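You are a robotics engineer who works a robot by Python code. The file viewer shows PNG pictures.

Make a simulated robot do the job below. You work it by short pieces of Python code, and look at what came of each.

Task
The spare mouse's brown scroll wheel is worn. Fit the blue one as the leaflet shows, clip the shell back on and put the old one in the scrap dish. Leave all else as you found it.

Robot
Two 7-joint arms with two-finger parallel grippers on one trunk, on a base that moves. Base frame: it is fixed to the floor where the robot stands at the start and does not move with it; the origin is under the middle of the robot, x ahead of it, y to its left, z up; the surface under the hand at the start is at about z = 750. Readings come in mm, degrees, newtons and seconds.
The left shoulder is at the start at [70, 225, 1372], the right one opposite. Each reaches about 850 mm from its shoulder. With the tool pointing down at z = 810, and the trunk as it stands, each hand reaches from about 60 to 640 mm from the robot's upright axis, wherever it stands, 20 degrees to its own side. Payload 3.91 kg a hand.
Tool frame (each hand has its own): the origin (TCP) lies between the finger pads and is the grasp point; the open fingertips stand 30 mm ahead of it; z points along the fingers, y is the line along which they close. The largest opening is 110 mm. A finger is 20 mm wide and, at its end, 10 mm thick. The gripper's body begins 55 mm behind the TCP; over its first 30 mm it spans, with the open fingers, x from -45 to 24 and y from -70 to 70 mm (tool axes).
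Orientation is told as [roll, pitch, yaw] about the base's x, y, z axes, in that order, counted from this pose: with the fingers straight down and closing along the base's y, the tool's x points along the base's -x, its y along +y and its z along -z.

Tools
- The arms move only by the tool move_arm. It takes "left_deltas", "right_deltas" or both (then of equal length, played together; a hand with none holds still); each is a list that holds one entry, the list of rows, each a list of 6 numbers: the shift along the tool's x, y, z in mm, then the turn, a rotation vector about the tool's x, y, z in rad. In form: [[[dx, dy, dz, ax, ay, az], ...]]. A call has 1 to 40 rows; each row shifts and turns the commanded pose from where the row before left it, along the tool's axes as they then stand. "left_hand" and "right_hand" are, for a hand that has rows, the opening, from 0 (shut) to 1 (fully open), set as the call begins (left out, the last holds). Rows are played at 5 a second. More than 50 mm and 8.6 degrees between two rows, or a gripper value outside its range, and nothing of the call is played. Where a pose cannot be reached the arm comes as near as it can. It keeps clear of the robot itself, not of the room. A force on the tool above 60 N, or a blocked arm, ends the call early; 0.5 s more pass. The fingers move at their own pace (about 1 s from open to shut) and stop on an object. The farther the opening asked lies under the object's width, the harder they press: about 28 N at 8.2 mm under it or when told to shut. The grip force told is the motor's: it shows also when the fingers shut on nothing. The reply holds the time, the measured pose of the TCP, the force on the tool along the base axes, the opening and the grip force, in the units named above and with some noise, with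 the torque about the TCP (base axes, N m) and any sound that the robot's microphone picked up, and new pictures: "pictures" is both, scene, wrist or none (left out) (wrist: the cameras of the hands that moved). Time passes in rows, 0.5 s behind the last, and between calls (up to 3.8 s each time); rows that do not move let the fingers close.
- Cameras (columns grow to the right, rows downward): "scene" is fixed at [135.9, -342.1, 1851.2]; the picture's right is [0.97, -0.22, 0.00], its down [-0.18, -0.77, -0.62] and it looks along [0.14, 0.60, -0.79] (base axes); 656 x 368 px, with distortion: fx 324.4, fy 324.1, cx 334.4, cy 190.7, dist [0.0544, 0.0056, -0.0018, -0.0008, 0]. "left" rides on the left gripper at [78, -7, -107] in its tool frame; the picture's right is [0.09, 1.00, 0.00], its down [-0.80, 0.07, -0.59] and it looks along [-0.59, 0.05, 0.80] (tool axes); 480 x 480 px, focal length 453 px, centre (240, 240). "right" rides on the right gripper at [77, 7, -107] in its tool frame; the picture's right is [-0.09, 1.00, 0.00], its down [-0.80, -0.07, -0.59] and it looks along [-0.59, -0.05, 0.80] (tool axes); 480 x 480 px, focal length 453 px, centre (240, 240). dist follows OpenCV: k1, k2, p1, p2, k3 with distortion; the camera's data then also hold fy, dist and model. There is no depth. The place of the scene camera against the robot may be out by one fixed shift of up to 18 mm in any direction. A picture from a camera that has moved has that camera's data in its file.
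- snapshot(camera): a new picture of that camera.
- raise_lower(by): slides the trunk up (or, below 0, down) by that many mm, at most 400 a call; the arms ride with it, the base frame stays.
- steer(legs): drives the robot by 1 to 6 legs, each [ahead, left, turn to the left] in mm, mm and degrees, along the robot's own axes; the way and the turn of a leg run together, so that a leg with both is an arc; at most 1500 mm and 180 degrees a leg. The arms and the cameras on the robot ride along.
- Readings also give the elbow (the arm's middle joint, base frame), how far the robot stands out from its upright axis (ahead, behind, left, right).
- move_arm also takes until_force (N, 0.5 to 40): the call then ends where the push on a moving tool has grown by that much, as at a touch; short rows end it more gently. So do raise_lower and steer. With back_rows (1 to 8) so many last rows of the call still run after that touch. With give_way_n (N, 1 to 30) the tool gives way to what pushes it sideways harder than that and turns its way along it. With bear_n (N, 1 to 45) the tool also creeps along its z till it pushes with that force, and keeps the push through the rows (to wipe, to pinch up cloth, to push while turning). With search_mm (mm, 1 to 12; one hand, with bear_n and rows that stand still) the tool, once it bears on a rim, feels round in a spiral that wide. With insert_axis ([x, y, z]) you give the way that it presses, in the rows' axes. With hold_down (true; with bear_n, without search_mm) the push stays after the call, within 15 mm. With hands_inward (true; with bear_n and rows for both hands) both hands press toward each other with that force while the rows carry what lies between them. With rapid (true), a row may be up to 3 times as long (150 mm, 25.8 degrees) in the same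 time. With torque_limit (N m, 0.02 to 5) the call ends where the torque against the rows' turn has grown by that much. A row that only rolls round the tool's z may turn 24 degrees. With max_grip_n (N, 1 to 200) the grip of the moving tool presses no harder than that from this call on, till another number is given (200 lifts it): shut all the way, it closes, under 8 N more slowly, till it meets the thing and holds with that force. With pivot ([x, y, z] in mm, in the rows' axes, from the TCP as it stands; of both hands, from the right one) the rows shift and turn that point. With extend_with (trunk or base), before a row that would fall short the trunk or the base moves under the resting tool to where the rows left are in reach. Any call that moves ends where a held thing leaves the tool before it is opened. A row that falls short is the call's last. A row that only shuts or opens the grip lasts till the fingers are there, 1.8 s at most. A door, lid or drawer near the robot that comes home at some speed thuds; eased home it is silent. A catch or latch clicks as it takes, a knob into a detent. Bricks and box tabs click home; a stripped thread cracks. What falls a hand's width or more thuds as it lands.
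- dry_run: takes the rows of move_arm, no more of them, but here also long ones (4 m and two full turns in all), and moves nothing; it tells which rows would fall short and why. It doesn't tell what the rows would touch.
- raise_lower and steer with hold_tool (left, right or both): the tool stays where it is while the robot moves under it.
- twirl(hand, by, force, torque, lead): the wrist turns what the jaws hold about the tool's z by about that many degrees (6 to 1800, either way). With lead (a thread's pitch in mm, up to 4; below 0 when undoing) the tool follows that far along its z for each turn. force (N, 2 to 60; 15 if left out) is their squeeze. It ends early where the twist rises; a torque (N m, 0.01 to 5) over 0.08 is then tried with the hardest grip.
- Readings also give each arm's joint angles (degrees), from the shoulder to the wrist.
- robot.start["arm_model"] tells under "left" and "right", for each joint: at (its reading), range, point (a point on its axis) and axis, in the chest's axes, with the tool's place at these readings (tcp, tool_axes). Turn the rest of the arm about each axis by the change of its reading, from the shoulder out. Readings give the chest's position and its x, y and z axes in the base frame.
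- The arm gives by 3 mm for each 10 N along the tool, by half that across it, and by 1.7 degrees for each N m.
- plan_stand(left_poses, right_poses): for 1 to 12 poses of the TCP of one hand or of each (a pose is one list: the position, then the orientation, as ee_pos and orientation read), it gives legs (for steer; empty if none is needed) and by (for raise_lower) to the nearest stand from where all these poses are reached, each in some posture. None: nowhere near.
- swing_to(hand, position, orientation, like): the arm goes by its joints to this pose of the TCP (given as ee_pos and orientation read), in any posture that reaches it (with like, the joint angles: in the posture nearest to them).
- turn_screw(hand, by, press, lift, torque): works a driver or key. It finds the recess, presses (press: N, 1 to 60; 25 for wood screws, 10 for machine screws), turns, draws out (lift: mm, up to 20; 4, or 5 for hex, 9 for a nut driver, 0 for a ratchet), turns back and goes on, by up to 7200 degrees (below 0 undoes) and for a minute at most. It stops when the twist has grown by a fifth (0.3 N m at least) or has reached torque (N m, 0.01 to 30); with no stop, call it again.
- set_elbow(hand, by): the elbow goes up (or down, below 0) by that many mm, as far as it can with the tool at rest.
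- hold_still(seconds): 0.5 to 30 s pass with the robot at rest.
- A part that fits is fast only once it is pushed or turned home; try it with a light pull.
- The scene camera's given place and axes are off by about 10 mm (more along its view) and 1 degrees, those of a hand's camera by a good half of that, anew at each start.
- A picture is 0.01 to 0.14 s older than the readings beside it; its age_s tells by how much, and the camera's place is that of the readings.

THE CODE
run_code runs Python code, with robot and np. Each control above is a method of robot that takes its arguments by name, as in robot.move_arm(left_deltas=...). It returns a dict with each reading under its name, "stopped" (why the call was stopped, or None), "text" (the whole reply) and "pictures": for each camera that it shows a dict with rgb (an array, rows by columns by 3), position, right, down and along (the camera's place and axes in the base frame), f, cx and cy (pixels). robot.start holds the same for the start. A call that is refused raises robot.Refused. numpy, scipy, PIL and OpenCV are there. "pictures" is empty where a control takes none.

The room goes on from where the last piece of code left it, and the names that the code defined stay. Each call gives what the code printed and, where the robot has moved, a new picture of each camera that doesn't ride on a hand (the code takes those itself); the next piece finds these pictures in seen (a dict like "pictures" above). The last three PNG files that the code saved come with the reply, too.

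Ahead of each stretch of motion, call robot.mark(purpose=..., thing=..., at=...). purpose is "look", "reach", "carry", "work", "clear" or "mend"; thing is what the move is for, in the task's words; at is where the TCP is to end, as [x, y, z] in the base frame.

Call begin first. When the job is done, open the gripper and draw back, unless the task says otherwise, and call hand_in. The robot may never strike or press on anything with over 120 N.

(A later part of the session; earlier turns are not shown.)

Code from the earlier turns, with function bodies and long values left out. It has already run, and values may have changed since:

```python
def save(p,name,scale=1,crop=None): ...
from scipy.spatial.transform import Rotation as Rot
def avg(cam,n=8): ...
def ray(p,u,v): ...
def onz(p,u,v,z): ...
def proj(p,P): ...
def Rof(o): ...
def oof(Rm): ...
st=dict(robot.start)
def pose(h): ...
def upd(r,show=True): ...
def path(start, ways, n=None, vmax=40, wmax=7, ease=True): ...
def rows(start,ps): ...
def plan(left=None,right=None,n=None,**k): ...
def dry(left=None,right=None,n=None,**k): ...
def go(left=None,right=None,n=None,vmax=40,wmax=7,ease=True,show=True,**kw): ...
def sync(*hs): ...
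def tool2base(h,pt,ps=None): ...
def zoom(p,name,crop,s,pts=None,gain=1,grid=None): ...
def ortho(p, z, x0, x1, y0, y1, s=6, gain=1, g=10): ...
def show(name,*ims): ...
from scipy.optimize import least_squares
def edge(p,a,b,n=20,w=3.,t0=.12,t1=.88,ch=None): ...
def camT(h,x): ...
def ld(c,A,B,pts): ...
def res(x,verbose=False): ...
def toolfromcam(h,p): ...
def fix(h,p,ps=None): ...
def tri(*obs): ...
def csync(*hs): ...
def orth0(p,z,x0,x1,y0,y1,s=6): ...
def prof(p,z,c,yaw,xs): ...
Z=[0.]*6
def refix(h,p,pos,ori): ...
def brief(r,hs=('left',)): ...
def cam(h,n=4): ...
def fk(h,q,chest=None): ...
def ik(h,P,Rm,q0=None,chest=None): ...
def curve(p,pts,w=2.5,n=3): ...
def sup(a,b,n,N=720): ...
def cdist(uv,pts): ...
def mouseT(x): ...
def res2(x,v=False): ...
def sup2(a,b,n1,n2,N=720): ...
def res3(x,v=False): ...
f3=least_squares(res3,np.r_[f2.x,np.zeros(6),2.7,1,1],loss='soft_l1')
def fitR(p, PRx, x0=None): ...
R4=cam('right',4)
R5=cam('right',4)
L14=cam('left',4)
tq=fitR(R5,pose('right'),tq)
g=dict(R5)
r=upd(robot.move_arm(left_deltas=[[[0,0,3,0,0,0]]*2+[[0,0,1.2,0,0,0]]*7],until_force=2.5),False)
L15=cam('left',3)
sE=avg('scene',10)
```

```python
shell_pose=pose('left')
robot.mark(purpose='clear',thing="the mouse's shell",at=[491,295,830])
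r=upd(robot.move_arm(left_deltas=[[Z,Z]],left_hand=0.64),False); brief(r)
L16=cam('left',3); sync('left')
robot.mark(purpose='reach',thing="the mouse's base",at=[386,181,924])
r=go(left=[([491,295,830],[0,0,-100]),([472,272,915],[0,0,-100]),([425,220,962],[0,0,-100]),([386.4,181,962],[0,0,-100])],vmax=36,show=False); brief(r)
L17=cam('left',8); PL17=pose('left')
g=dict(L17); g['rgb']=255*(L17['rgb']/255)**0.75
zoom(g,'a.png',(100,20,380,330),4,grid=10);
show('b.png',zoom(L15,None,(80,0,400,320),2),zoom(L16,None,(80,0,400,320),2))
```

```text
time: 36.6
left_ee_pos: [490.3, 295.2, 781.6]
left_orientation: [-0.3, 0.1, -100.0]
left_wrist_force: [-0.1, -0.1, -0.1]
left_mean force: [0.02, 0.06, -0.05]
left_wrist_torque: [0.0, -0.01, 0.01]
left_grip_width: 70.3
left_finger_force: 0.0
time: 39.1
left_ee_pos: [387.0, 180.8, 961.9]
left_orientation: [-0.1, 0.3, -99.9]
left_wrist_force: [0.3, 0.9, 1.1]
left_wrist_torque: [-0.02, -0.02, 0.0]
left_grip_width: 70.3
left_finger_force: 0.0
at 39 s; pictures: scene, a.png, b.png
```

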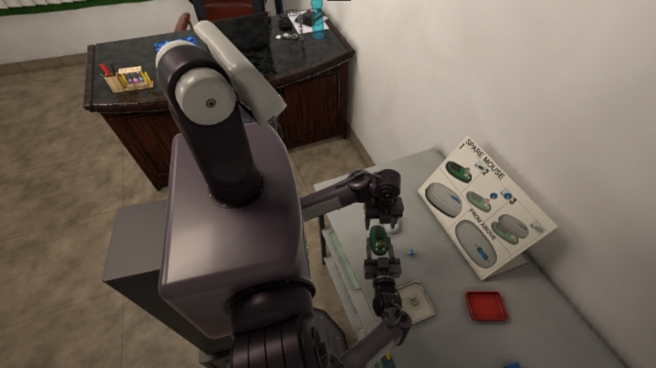

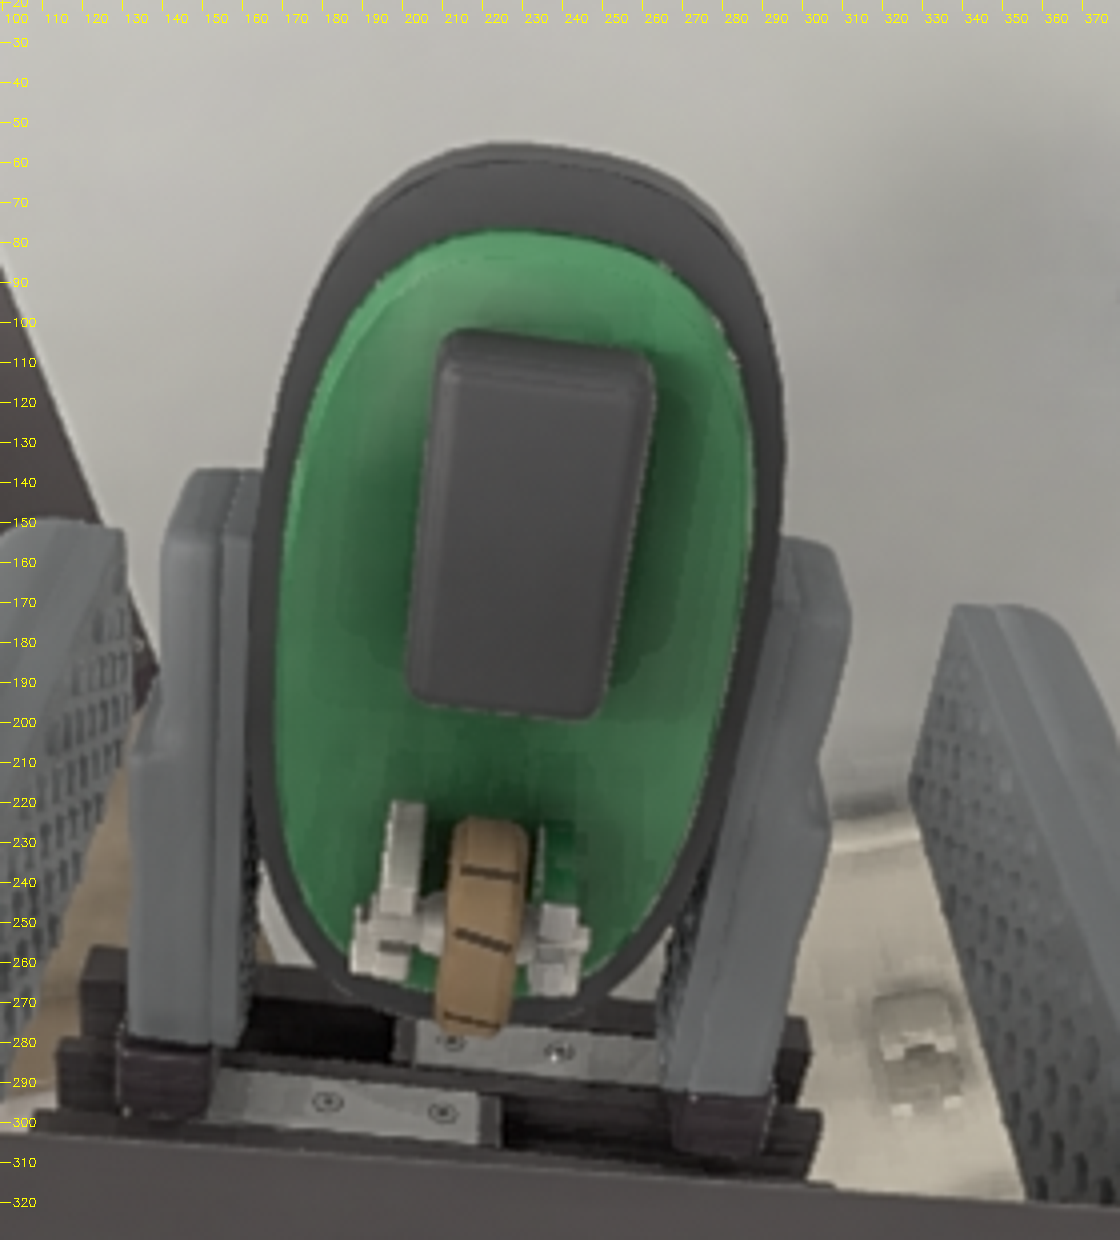

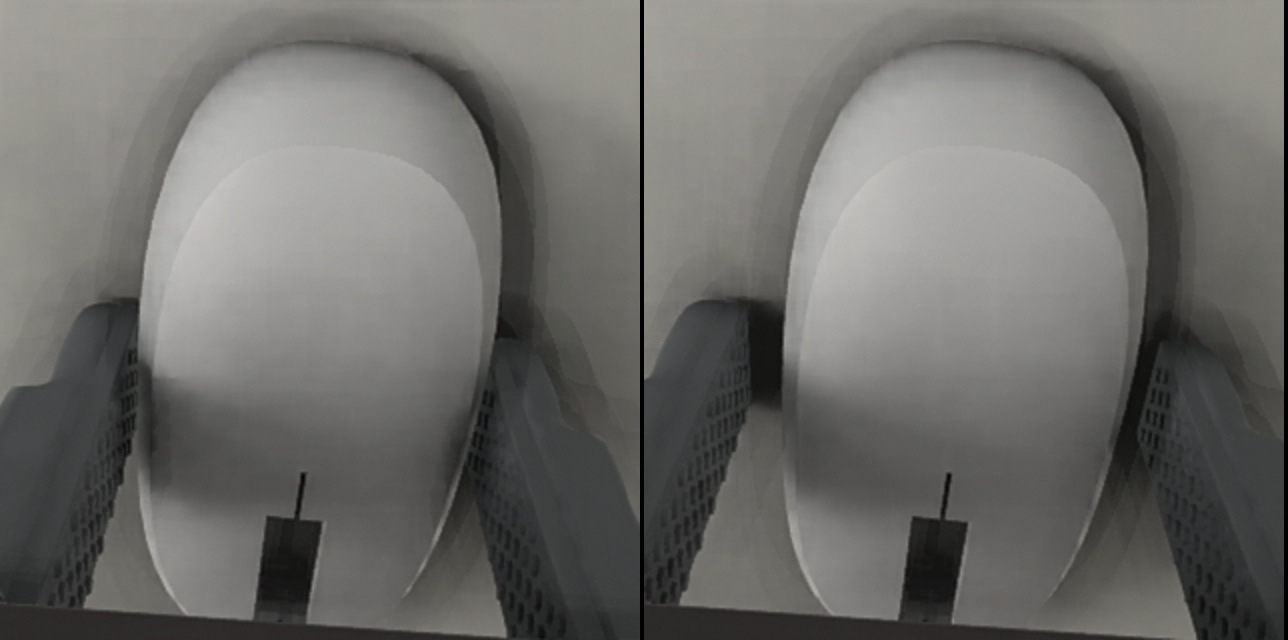

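```python
zoom(L17,'a.png',(178,210,258,285),15,gain=1.35,grid=10);
A_,B_,NF,NR,HH=f3.x[6],f3.x[7],f3.x[8],f3.x[22],f3.x[9]
def ring(z,a=None,b=None,N=720): return np.c_[sup2(a or A_,b or B_,NF,NR,N),np.full(N,z)]
def ld_all(p,uv,idx,wd=3,ch=None): return np.vstack([edge(p,uv[i],uv[i+1],n=1,w=wd,t0=.5,t1=.5,ch=ch) for i in idx])
def mproj(p,T,X): return proj(p,T[0]+np.asarray(X,float)@T[1].T)
def mback(p,T,u,v,z=None,y=None,x=None):
    o=T[1].T@(p['position']-T[0]); d=T[1].T@ray(p,u,v)
    k,val=(2,z) if z is not None else ((1,y) if y is not None else (0,x))
    return o+d*(val-o[k])/d[k]
def Tm(x): return np.array(x[:3],float),Rot.from_euler('xyz',x[3:6],degrees=True).as_matrix()
T17=Tm([382.6,159.2,882.5,0,0,-101.6])
zoom(g,'b.png',(140,40,320,300),5,np.vstack([mproj(L17,T17,ring(HH,N=60))]),grid=10);
```

```text
at 39 s; pictures: a.png, b.png
```

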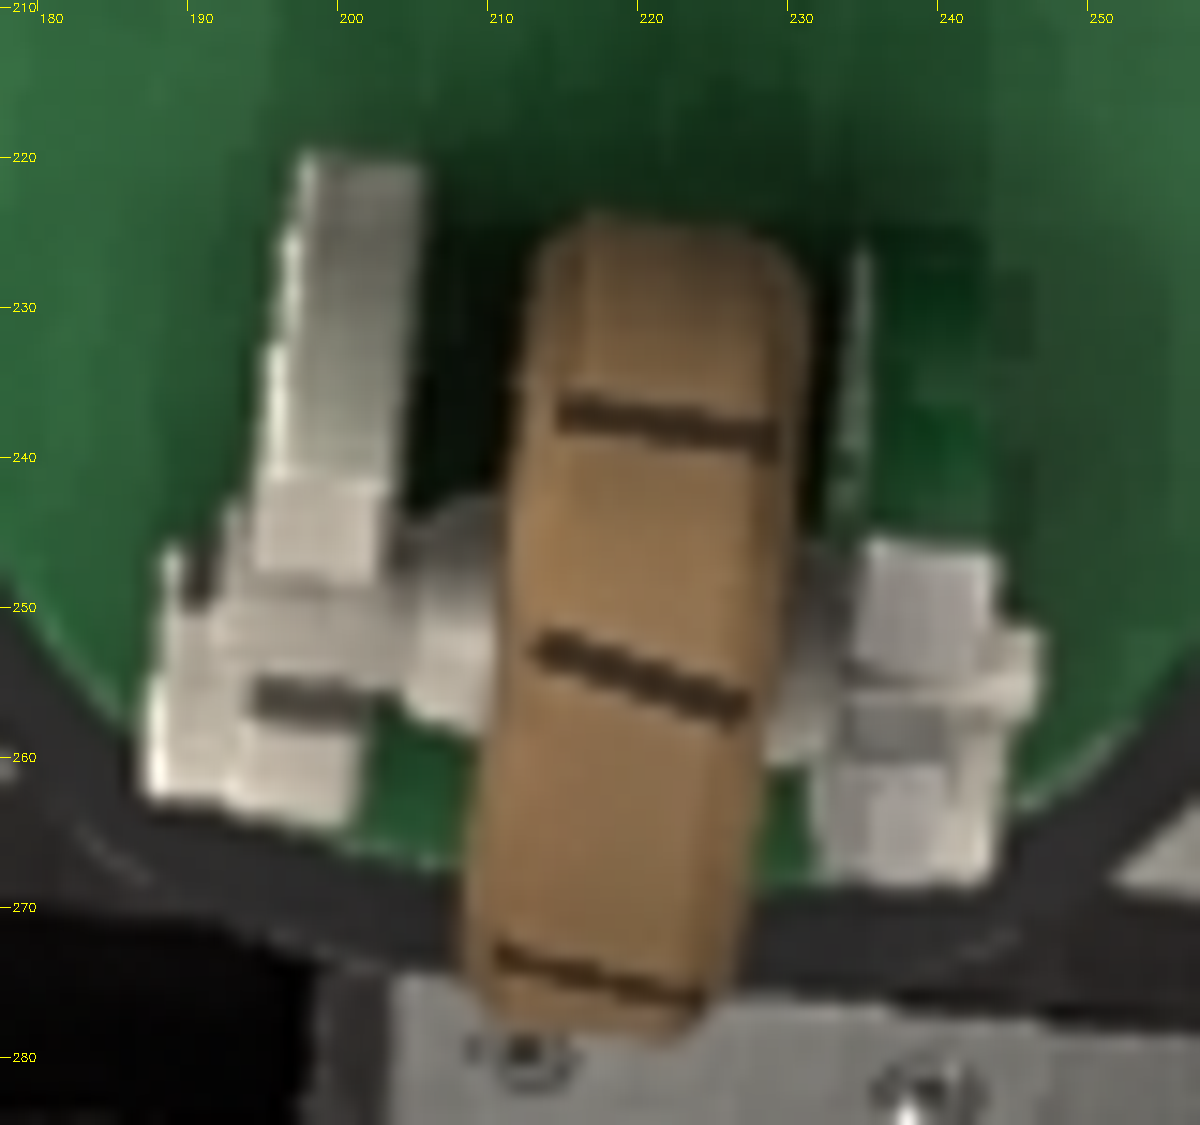

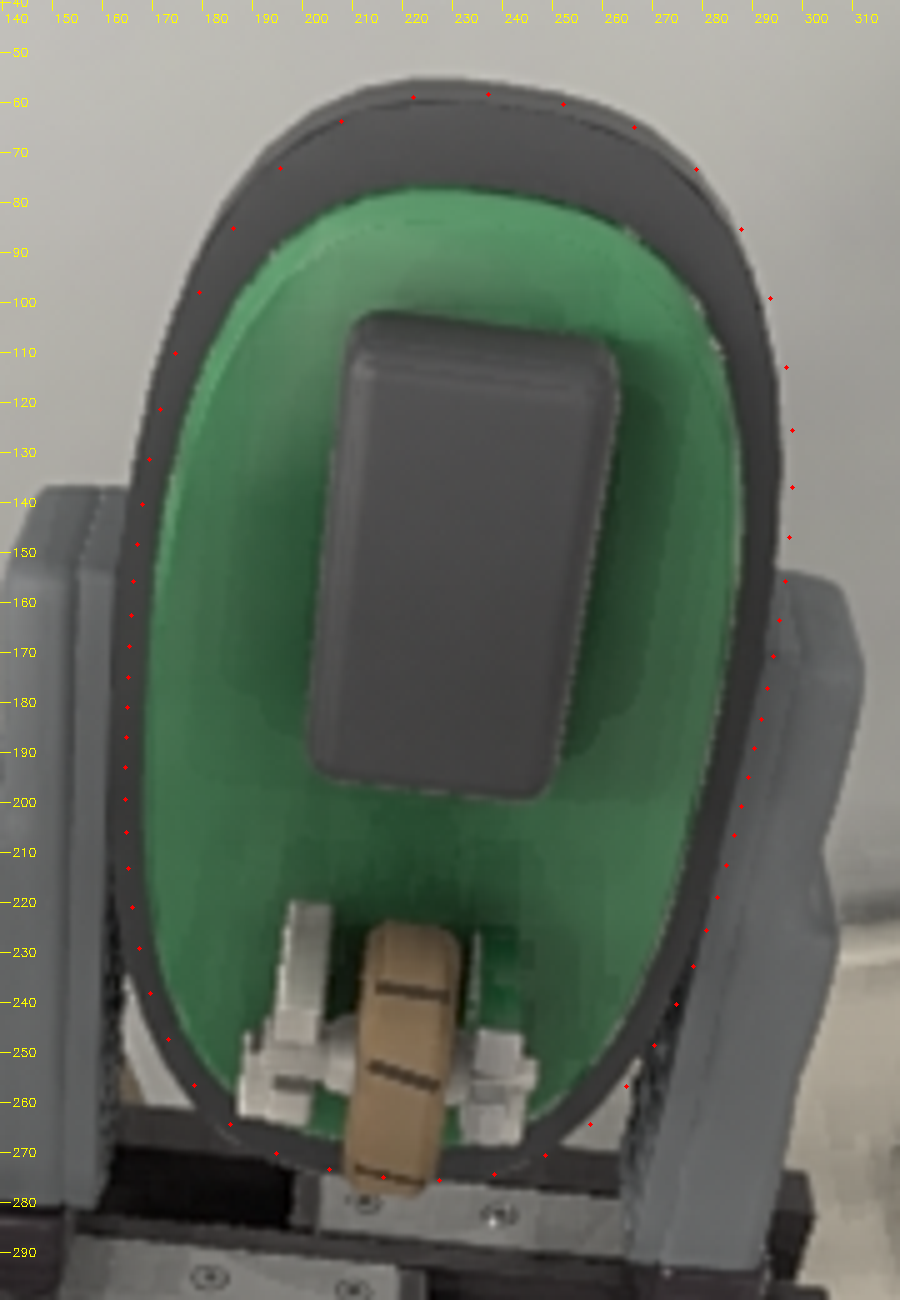

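```python
def fitbase(p,T0,idx,wds=(6,2.5),zs=1.5,rot=.4,vis=None,z=None):
    # outer silhouette of the plate, seen from above
    x0=np.r_[T0[0],Rot.from_matrix(T0[1]).as_euler('xyz',degrees=True)]; x=x0.copy()
    for wd in wds:
        T=Tm(x); uv=mproj(p,T,ring(HH,N=73)); uv0=mproj(p,T,ring(.8,N=73)); c=mproj(p,T,[[0,0,4]])[0]
        far=np.linalg.norm(uv0-c,axis=1)>np.linalg.norm(uv-c,axis=1)
        uvs=np.where(far[:,None],uv0,uv)
        pts=ld_all(p,uvs,idx,wd)
        def e(y):
            T=Tm(y); d1=cdist(mproj(p,T,ring(HH)),pts); d2=cdist(mproj(p,T,ring(.8)),pts); sg=np.sign(cdist(mproj(p,T,ring(HH)),[c])[0])
            return np.r_[np.maximum(sg*d1,sg*d2)/.4,(y[:2]-x0[:2])/5,(y[2]-x0[2])/zs,(y[3:5]-x0[3:5])/rot,(y[5]-x0[5])/5]
        s=least_squares(e,x,loss='soft_l1'); x=s.x
    print('base',x.round(2),'res',s.fun[:-6].std().round(2)); return Tm(x),pts
T17,pts=fitbase(L17,T17,list(range(0,8))+list(range(22,50))+list(range(64,72)))
zoom(g,'b.png',(140,40,320,300),4,np.vstack([mproj(L17,T17,ring(HH,N=60)),pts]),grid=10);
for zp in (9,11):
    print('PCB z',zp)
    for nme,bot,top in(('cream in',(205.6,220.6),(203.2,242)),('cream out',(197.6,219.8),(194.6,241.3)),('metal in',(235,224.5),(235.3,245.4))):
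        b=mback(L17,T17,*bot,z=zp); t=mback(L17,T17,*top,x=b[0]); print(nme,b.round(1),t.round(1))
    print('batt rear',mback(L17,T17,212,102,z=zp).round(1),mback(L17,T17,259,106.5,z=zp).round(1))
for zt in(18,21): print('batt top',zt,[mback(L17,T17,*uv,z=zt).round(1) for uv in[(208.5,115),(263.2,120),(200.8,187),(250.8,192),(226,197.7)]])
for zt in(24,26,28): print('post top',zt,[mback(L17,T17,*uv,z=zt).round(1) for uv in[(194.6,241.3),(203.2,242),(200.8,264.8),(199,248.5),(198,258),(235.3,245.4),(244,246.3),(232.3,268.3)]])
for zt in(22,24,26): print('wheel',zt,[mback(L17,T17,*uv,z=zt).round(1) for uv in[(210.7,250),(229.4,253),(222,224.2),(217,279),(191.8,251),(246.8,254.5)]])
```

```text
base [ 381.45  159.58  884.37   -0.07    0.99 -101.59] res 1.48
PCB z 9
cream in [19.6 -7.3  9. ] [19.6 -7.4 25.8]
cream out [ 19.6 -11.1   9. ] [ 19.6 -11.2  25.9]
metal in [20.   6.8  9. ] [20.   7.  25.3]
batt rear [-37.8  -9.6   9. ] [-38.4   9.2   9. ]
PCB z 11
cream in [18.2 -7.3 11. ] [18.2 -7.4 27.6]
cream out [ 18.2 -11.   11. ] [ 18.2 -11.2  27.7]
metal in [18.6  6.6 11. ] [18.6  6.9 27.1]
batt rear [-38.5  -9.6  11. ] [-39.1   9.   11. ]
batt top 18 [array([-35.8, -10.4,  18. ]), array([-36.6,  10.8,  18. ]), array([ -3.7, -10.8,  18. ]), array([-4. , 10.7, 18. ]), array([ 0.2,  0.5, 18. ])]
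batt top 21 [array([-37. , -10.3,  21. ]), array([-37.7,  10.5,  21. ]), array([ -5.5, -10.8,  21. ]), array([-5.7, 10.4, 21. ]), array([-1.6,  0.3, 21. ])]
post top 24 [array([ 21.1, -11.2,  24. ]), array([21. , -7.4, 24. ]), array([34.4, -7.4, 24. ]), array([24.9, -9. , 24. ]), array([30.5, -9. , 24. ]), array([21. ,  7.2, 24. ]), array([21. , 11.1, 24. ]), array([34.6,  7.4, 24. ])]
post top 26 [array([ 19.5, -11.2,  26. ]), array([19.4, -7.4, 26. ]), array([32.7, -7.4, 26. ]), array([23.3, -8.9, 26. ]), array([28.8, -9. , 26. ]), array([19.5,  7. , 26. ]), array([19.5, 10.9, 26. ]), array([33. ,  7.3, 26. ])]
post top 28 [array([ 18. , -11.1,  28. ]), array([17.9, -7.4, 28. ]), array([31. , -7.4, 28. ]), array([21.7, -8.9, 28. ]), array([27.2, -9. , 28. ]), array([18. ,  6.8, 28. ]), array([18. , 10.7, 28. ]), array([31.3,  7.1, 28. ])]
wheel 22 [array([26.6, -3.6, 22. ]), array([27.3,  5.2, 22. ]), array([11.6,  0. , 22. ]), array([44. ,  1.1, 22. ]), array([ 28.3, -12.2,  22. ]), array([27.1, 13.3, 22. ])]
wheel 24 [array([25.1, -3.6, 24. ]), array([25.7,  5. , 24. ]), array([10.2, -0.1, 24. ]), array([42.2,  1. , 24. ]), array([ 26.7, -12.1,  24. ]), array([25.6, 13. , 24. ])]
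wheel 26 [array([23.5, -3.7, 26. ]), array([24.1,  4.9, 26. ]), array([ 8.8, -0.1, 26. ]), array([40.5,  0.9, 26. ]), array([ 25.2, -12.1,  26. ]), array([24. , 12.8, 26. ])]
at 39 s; pictures: b.png
```

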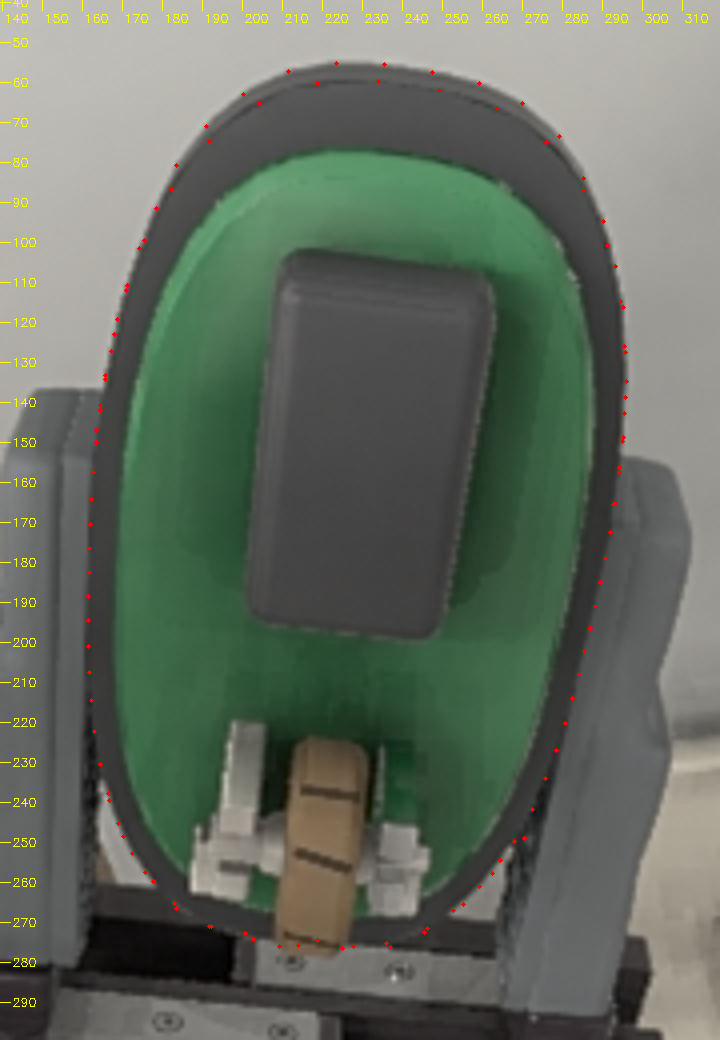

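```python
sync('left')
def mp(T,X): return T[0]+T[1]@np.asarray(X,float)
Tb=(T17[0],Rot.from_euler('z',-101.6,degrees=True).as_matrix())
r=go(left=[(mp(Tb,[-12,0,47]),[0,0.2,-101.6])],left_hand=0.31,vmax=10,show=False); brief(r)
L18=cam('left',8); PL18=pose('left')
T18,pts=fitbase(L18,T17,list(range(22,50))+list(range(3,9))+list(range(63,69)))
print('tcp in mouse',T18[1].T@(PL18[0]-T18[0]))
g=dict(L18); g['rgb']=255*(L18['rgb']/255)**0.75
zoom(g,'a.png',(100,0,380,330),4,pts,grid=10);
zoom(L18,'b.png',(180,235,280,320),13,gain=1.35,grid=10);
```

```text
time: 40.7
left_ee_pos: [385.0, 170.8, 931.5]
left_orientation: [-0.1, 0.2, -101.7]
left_wrist_force: [0.1, 0.2, 0.3]
left_wrist_torque: [0.02, -0.03, 0.01]
left_grip_width: 33.9
left_finger_force: 0.0
base [ 382.64  159.55  882.44   -0.82    0.94 -101.71] res 4.15
tcp in mouse [-12.29629701  -0.67677863  48.86418696]
at 41 s; pictures: scene, a.png, b.png
```

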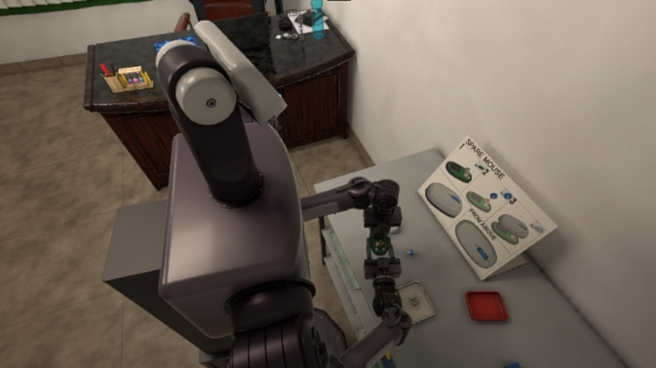

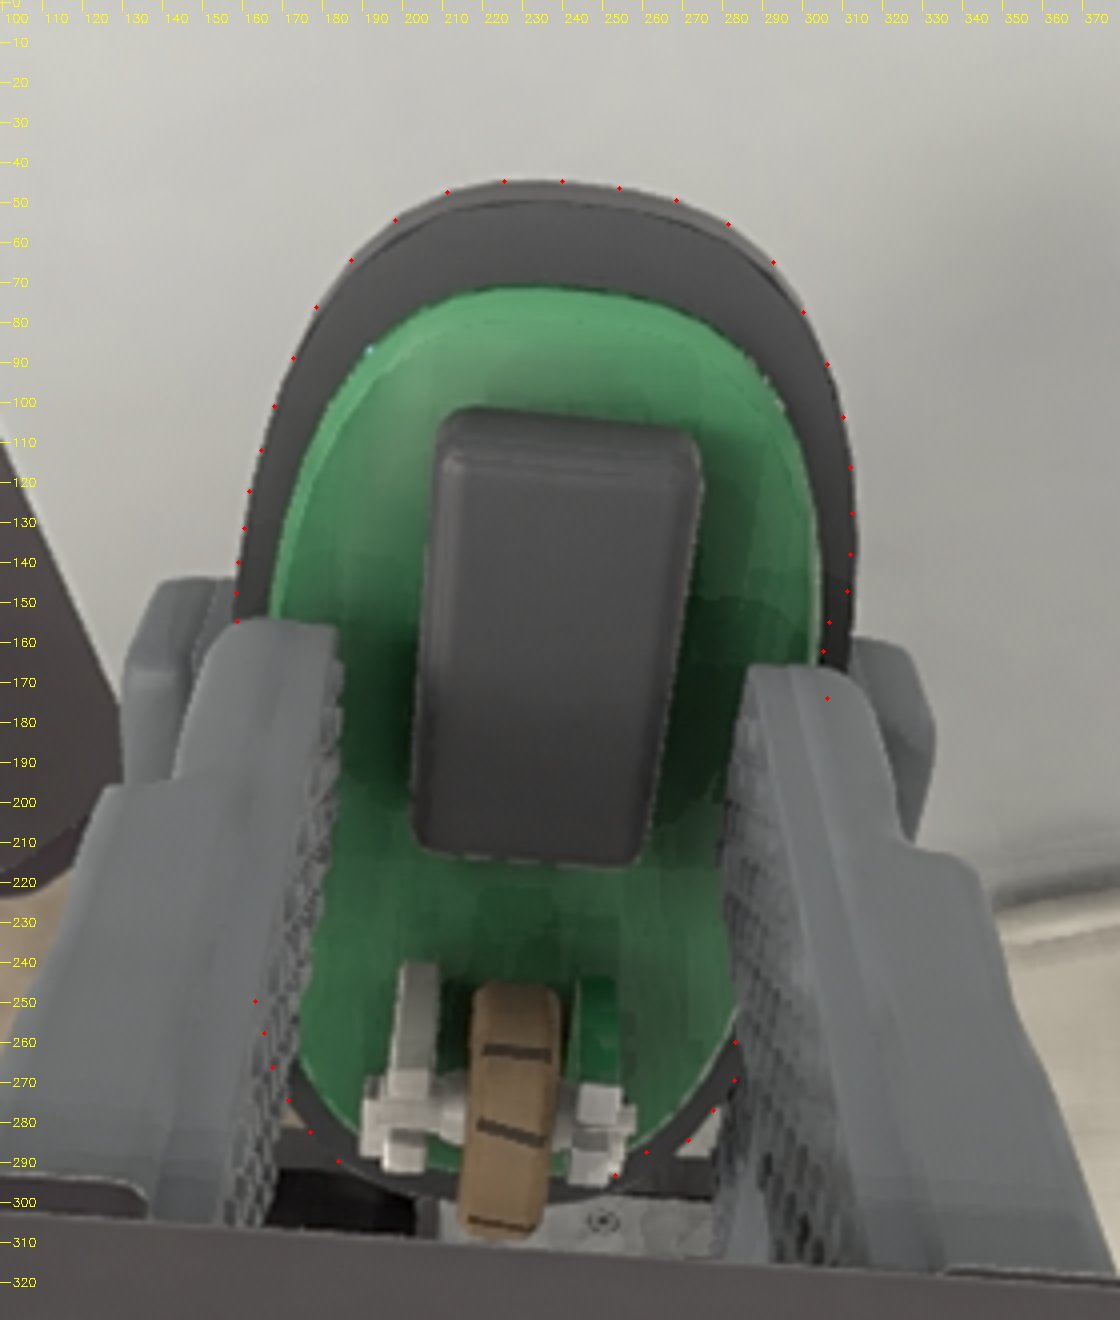

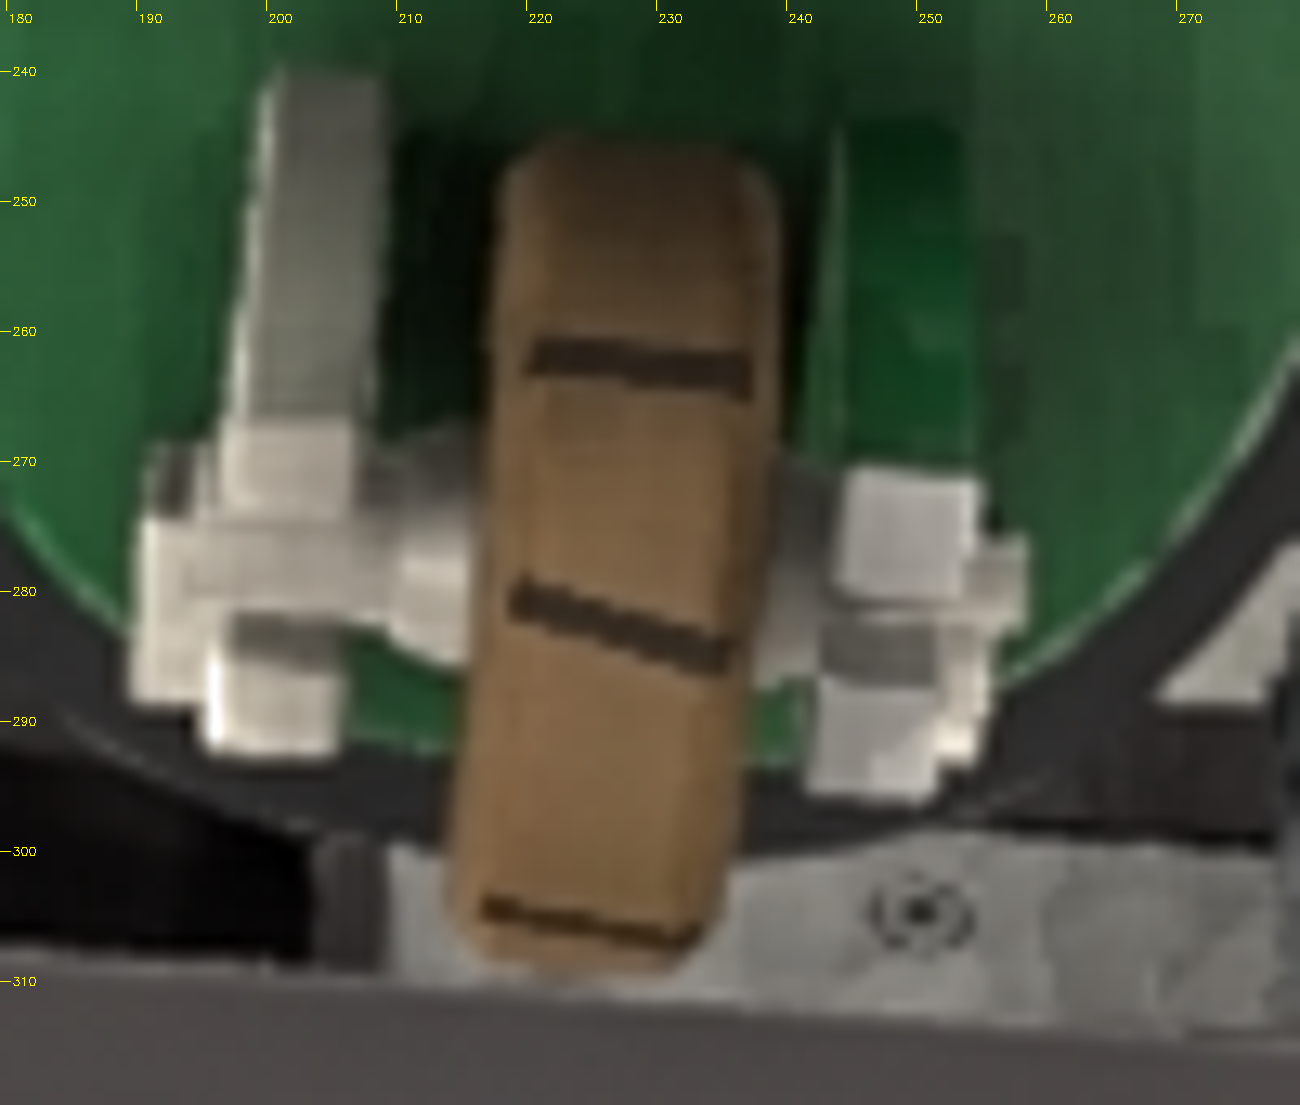

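```python
r=upd(robot.move_arm(left_deltas=[[[0,0.7,2.5,0,0,0],[0,0,1.5,0,0,0]]+[[0,0,1,0,0,0]]*7],until_force=2.0),False); brief(r,('left','right'))
L19=cam('left',4); R6=cam('right',4); tq=fitR(R6,pose('right'),tq)
g=dict(L19); g['rgb']=255*(L19['rgb']/255)**0.75
zoom(g,'a.png',(100,0,380,330),3,grid=10);
```

```text
time: 42.9
left_ee_pos: [385.1, 169.5, 923.7]
left_orientation: [-0.1, 0.2, -101.7]
left_wrist_force: [-1.0, -0.3, 1.7]
left_wrist_torque: [-0.04, 0.02, 0.0]
left_grip_width: 34.2
left_finger_force: 0.1
right_ee_pos: [380.6, 141.1, 880.3]
right_orientation: [-46.0, -89.8, 124.5]
right_wrist_force: [-0.6, -0.1, 0.3]
right_wrist_torque: [-0.08, 0.02, -0.01]
right_grip_width: 56.8
right_finger_force: 27.7
stopped in row 8 (left hand): the force on the tool changed by as much as was asked; the commanded pose now lies on the row's line, as far along as the tool got
pred [-3.   0.2 19.3] fit [-3.   0.3 19.5] [ 0.004  0.014 -1.   ] 0.54
at 43 s; pictures: scene, a.png
```

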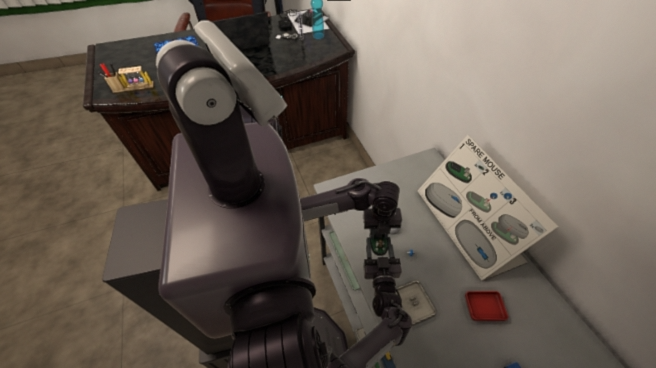

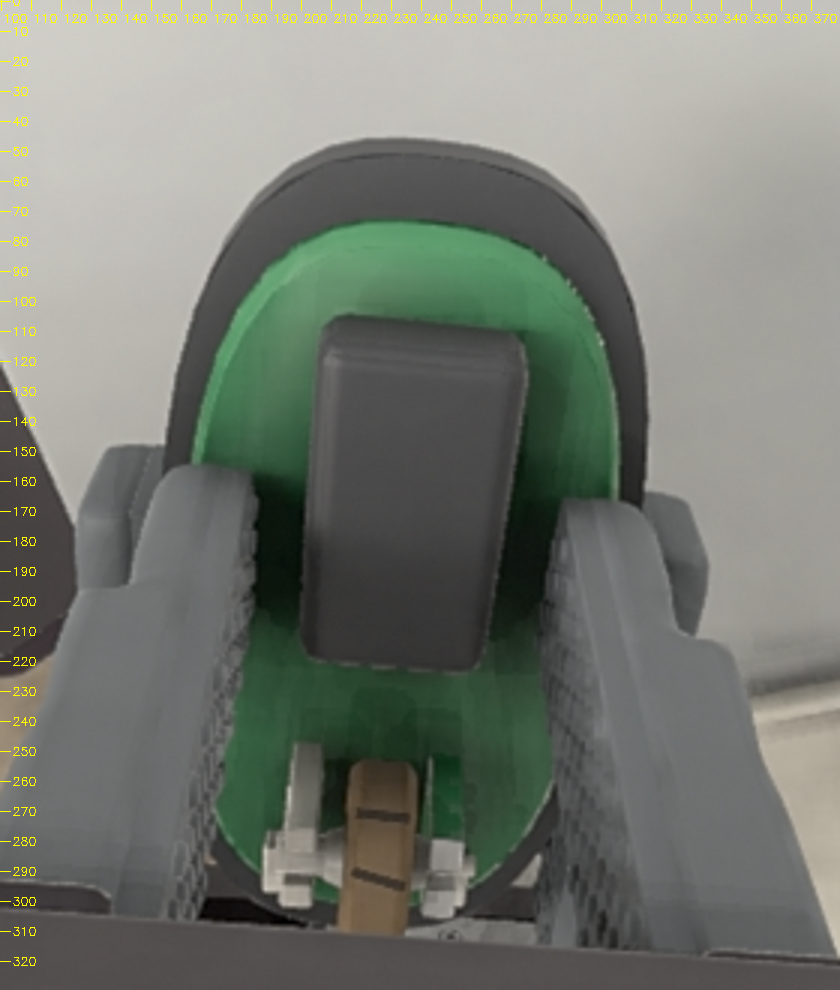

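```python
r=upd(robot.move_arm(left_deltas=[[Z,Z,Z]],left_hand=0.0),False); brief(r,('left','right'))
assert 19<st['left_grip_width']<24
robot.mark(purpose='reach',thing="the brown scroll wheel",at=[376,114,921])
r=upd(robot.move_arm(right_deltas=[[Z,Z,[-4,0,-3,0,0,0],[-10,0.2,-7,0,0,0],[-13,0.2,-8,0,0,0],[-10,0,-6,0,0,0],[-4.5,0,-2.5,0,0,0]]],right_hand=0.6),False); brief(r,('left','right'))
L20=cam('left',6); R7=cam('right',6); PR7=pose('right'); PL20=pose('left')
g=dict(R7); g['rgb']=255*(R7['rgb']/255)**0.6
zoom(g,'a.png',(100,40,380,300),4,grid=10);
g=dict(L20); g['rgb']=255*(L20['rgb']/255)**0.75
zoom(g,'b.png',(60,0,420,330),3,grid=10);
```

```text
time: 44.0
left_ee_pos: [385.0, 169.9, 923.4]
left_orientation: [-0.1, 0.1, -101.8]
left_wrist_force: [-0.2, 0.0, 1.7]
left_mean force: [-0.57, -0.45, 1.1]
left_wrist_torque: [-0.04, -0.04, 0.0]
left_grip_width: 21.0
left_finger_force: 28.1
right_ee_pos: [380.6, 141.0, 880.0]
right_orientation: [-27.8, -89.8, 106.2]
right_wrist_force: [0.5, 0.4, -0.2]
right_mean force: [0.74, 0.5, -0.19]
right_wrist_torque: [-0.03, 0.07, -0.07]
right_grip_width: 56.8
right_finger_force: 28.1
time: 46.2
left_ee_pos: [384.5, 169.0, 922.3]
left_orientation: [-0.2, 0.2, -101.7]
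left_wrist_force: [-0.2, 0.8, 0.7]
left_wrist_torque: [0.0, 0.01, 0.02]
left_grip_width: 21.0
left_finger_force: 28.0
right_ee_pos: [373.9, 114.7, 920.5]
right_orientation: [-9.8, -89.7, 88.0]
right_wrist_force: [-0.9, 0.1, 0.1]
right_wrist_torque: [0.02, 0.0, -0.02]
right_grip_width: 65.9
right_finger_force: 0.1
at 46 s; pictures: scene, a.png, b.png
```

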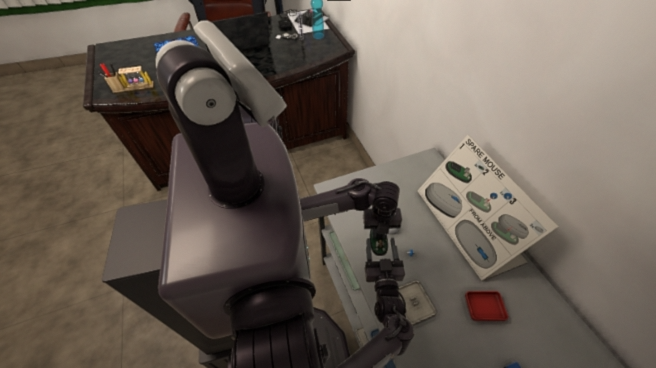

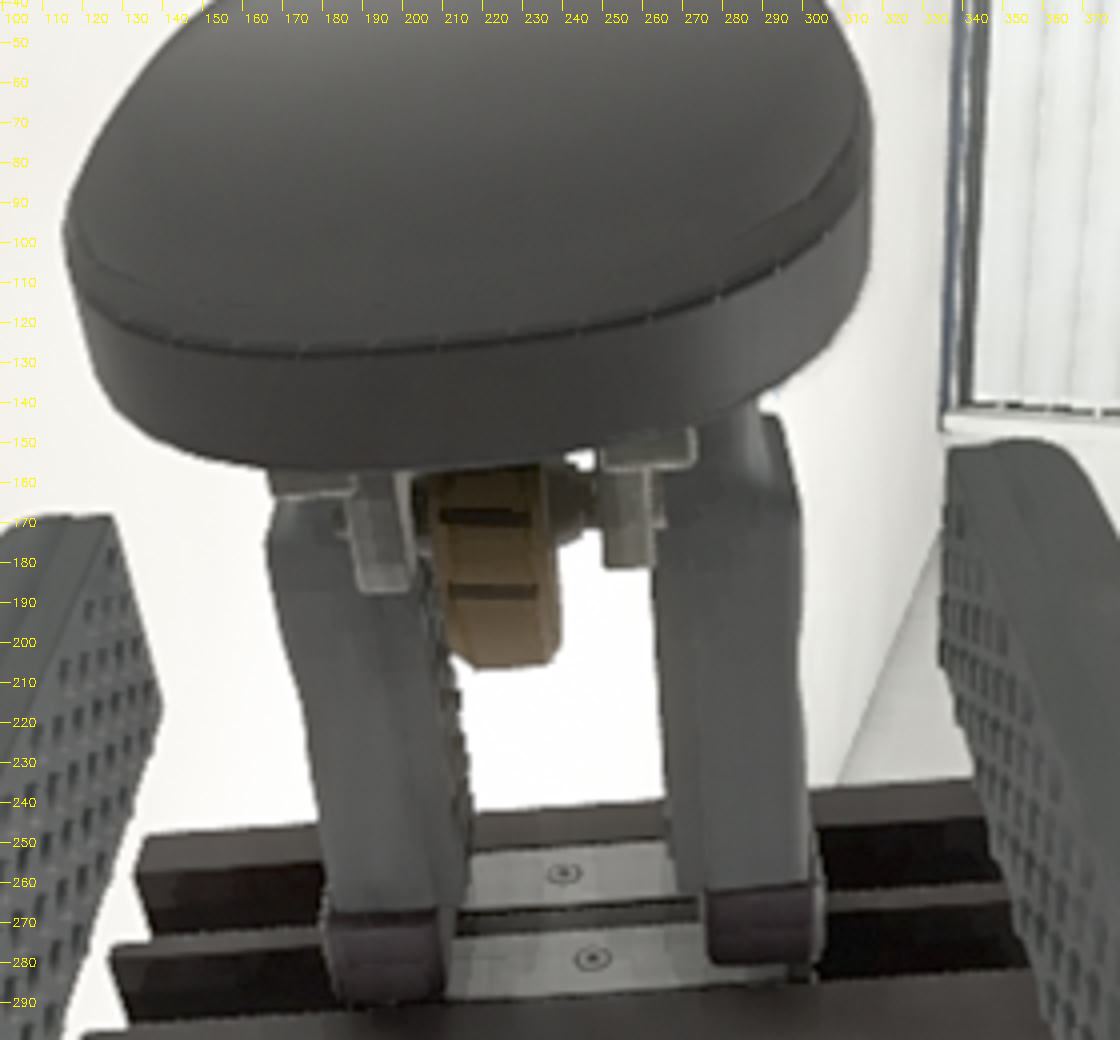

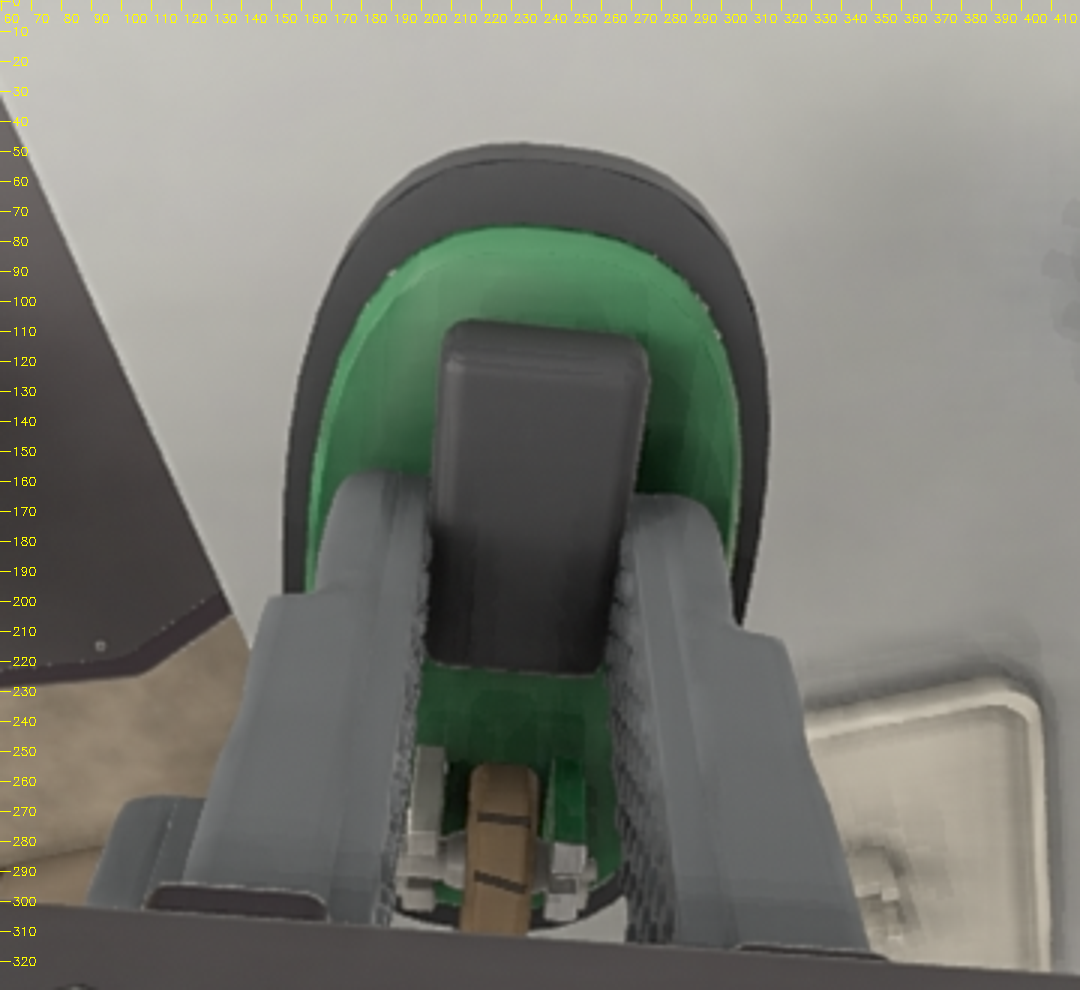

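```python
zoom(R7,'a.png',(160,140,280,215),10,gain=2.4,grid=10);
botR7=np.array([(130,121),(142,124.5),(155,126.7),(170,127.6),(190,127.2),(210,126),(230,123.7),(250,120.8),(270,116.5),(285,111),(298,104)])
rimR7=np.vstack([curve(R7,[(124,134),(129,142.5),(138,149),(150,153.5),(165,156)]),edge(R7,(242,153.2),(247,152.5),n=2,w=1.5),curve(R7,[(292,137.5),(302,131),(310,122),(315,113)])])
silR7=np.vstack([curve(R7,[(153,41),(143,51),(132,65),(123,79),(117,90)]),curve(R7,[(305,42),(311,53),(315.5,64)])])
views={'17':(L17,T17),'18':(L18,T18),'20':(L20,T18),'R7':(R7,None)}
T20,p20=fitbase(L20,(T18[0]+[-.5,-.6,-1.2],Tb[1]),list(range(20,52)))
_,p17=fitbase(L17,T17,list(range(0,8))+list(range(22,50))+list(range(64,72)))
_,p18=fitbase(L18,(T18[0],Tb[1]),list(range(27,50)))
tR=tq[0]+[41.5,-.4,26.5]; TR7=(PR7[0]+PR7[1]@tR,PR7[1]@tq[1])
eul=lambda T:np.r_[T[0],Rot.from_matrix(T[1]).as_euler('xyz',degrees=True)]
X0=np.r_[eul(T17),eul(T18),eul(T20),eul(TR7), 19,32,27,7.3,11.1, 25.5,23.5,12.7,11, A_,B_,HH]
def circ(x,z,r,y=0.5,N=200):
    t=np.linspace(0,2*np.pi,N); return np.c_[x+r*np.cos(t),np.full(N,y),z+r*np.sin(t)]
def resB(x,v=False):
    Ts=[Tm(x[6*i:6*i+6]) for i in range(4)]; xr,xf,zt,yi,yo,wx,wz,wr,zp,a,b,hh=x[24:]; rr={}
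    for nme,p,T,pts in(('17',L17,Ts[0],p17),('18',L18,Ts[1],p18),('20',L20,Ts[2],p20)):
        c=mproj(p,T,[[0,0,4]])[0]; r1=mproj(p,T,ring(hh,a,b)); sg=np.sign(cdist(r1,[c])[0])
        rr['o'+nme]=np.minimum(sg*cdist(r1,pts),sg*cdist(mproj(p,T,ring(.8,a,b)),pts))/.4
    T=Ts[3]; rr['botR']=cdist(mproj(R7,T,ring(.4,a-.2,b-.2)),botR7)/.8; rr['rimR']=cdist(mproj(R7,T,ring(hh,a,b)),rimR7)/.5; rr['silR']=cdist(mproj(R7,T,ring(0.4,a-.2,b-.2)),silR7)/.7
    P=[[xr,-yi,zp],[xr,-yo,zp],[xr,-yi,zt],[xr,-yo,zt],[xf,-yi,zt],[xr,yi,zt],[xr,yo,zt],[xf,yi,zt]]
    rr['p17']=(mproj(L17,Ts[0],P)-[(205.6,220.4),(197.4,219.7),(203.3,241.8),(194.5,241.2),(200.8,264.8),(235.2,245.3),(244,246.1),(232.3,268.3)]).ravel()/.5
    rr['p18']=(mproj(L18,Ts[1],P)-[(209.3,240.3),(199.7,239.6),(207,267),(196.7,266.6),(205.6,292.7),(244.3,270.5),(255,271.3),(241.6,295.8)]).ravel()/.5
    rr['pR']=(mproj(R7,T,[[xf,yo,zt],[xf,yi,zt],[xf,-yi,zt],[xf,-yo,zt]])-[(188.5,187.7),(202,187),(250.3,181.8),(263,181.2)]).ravel()/.5
    rr['w']=np.r_[cdist(mproj(L17,Ts[0],circ(wx,wz,wr)),[(222,224.2),(217,279.1)]),cdist(mproj(L18,Ts[1],circ(wx,wz,wr)),[(228.5,245.2),(224,309.6)]),cdist(mproj(R7,T,circ(wx,wz,wr)),[(225.5,206.6)])]/.4
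    tip=Ts[2][1].T@(tool2base('left',[0,0,30],PL20)-Ts[2][0])
    rr['pri']=np.r_[np.concatenate([(x[6*i+3:6*i+5]-[0,0])/.5 for i in range(4)]),(b-28.6)/.2,(tip[2]-zp)/.3,(x[2]-x[8])/.8,(x[8]-x[14]-1)/.8]
    if v:
        for k,e in rr.items(): print(k,e.mean().round(2),e.std().round(2),e.round(1) if k in('w','pri','pR') else '')
    return np.concatenate(list(rr.values()))
fB=least_squares(resB,X0,loss='soft_l1'); resB(fB.x,1); print(fB.x[:24].reshape(4,6).round(2)); print('xr,xf,zt,yi,yo,wx,wz,wr,zp,a,b,hh',fB.x[24:].round(2)); print(np.sqrt(np.diag(np.linalg.inv(fB.jac.T@fB.jac)))[24:].round(2))
T=Tm(fB.x[18:24]); xr,xf,zt,yi,yo,wx,wz,wr,zp=fB.x[24:33]
for nme,X in(('post top',[wx,0,zt]),('wheel c',[wx,.5,wz]),('wheel top',[wx,.5,wz+wr])): print(nme,(PR7[1].T@(mp(T,X)-PR7[0])).round(1))
print((PR7[1].T@T[1]).round(3)); print('wheel faces',mback(R7,T,208.5,180,x=wx+4),mback(R7,T,238.7,180,x=wx+4))
```

```text
base [ 382.21  158.68  880.16   -0.04    1.58 -101.65] res 1.43
base [ 381.45  159.6   884.5    -0.19    1.07 -101.57] res 1.39
base [ 383.81  159.83  885.78    0.14    0.32 -100.  ] res 1.6
o17 -0.05 1.62 
o18 0.28 1.59 
o20 0.15 1.22 
botR -0.17 0.55 
rimR -0.08 0.47 
silR 0.07 0.66 
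p17 0.24 0.59 
p18 -0.0 0.82 
pR 0.91 3.01 [ 7.  -1.5  4.8 -2.1 -0.5  0.7 -0.7 -0.2]
w -0.02 0.35 [-0.4 -0.5  0.3  0.4 -0. ]
pri -0.75 3.71 [ 1.6 -7.1  1.3 -4.6  1.4 -7.6  0.3 -0.3  5.9 -0.3  0.8 -0.5]
[[ 381.16  156.98  882.07    0.81   -3.56 -101.86]
 [ 382.63  157.51  881.42    0.63   -2.31 -101.88]
 [ 381.99  156.45  880.82    0.71   -3.79 -101.69]
 [ 386.08  164.15  884.64    0.15   -0.14 -102.41]]
xr,xf,zt,yi,yo,wx,wz,wr,zp,a,b,hh [16.59 28.99 30.55  7.11 11.   25.24 27.37 14.97 12.4  56.72 29.78  7.59]
[1.11 0.86 1.25 0.11 0.15 2.32 3.12 1.27 1.67 1.36 0.34 0.12]
post top [ 5.1 -1.5 25.8]
wheel c [ 8.3 -2.  25.8]
wheel top [-6.7 -1.9 25.7]
[[ 0.003 -0.002 -1.   ]
 [ 0.011 -1.     0.002]
 [-1.    -0.011 -0.003]]
wheel faces [29.24347936  5.53569508 28.46467242] [29.24347936 -3.69725962 29.33837536]
at 46 s; pictures: a.png
```

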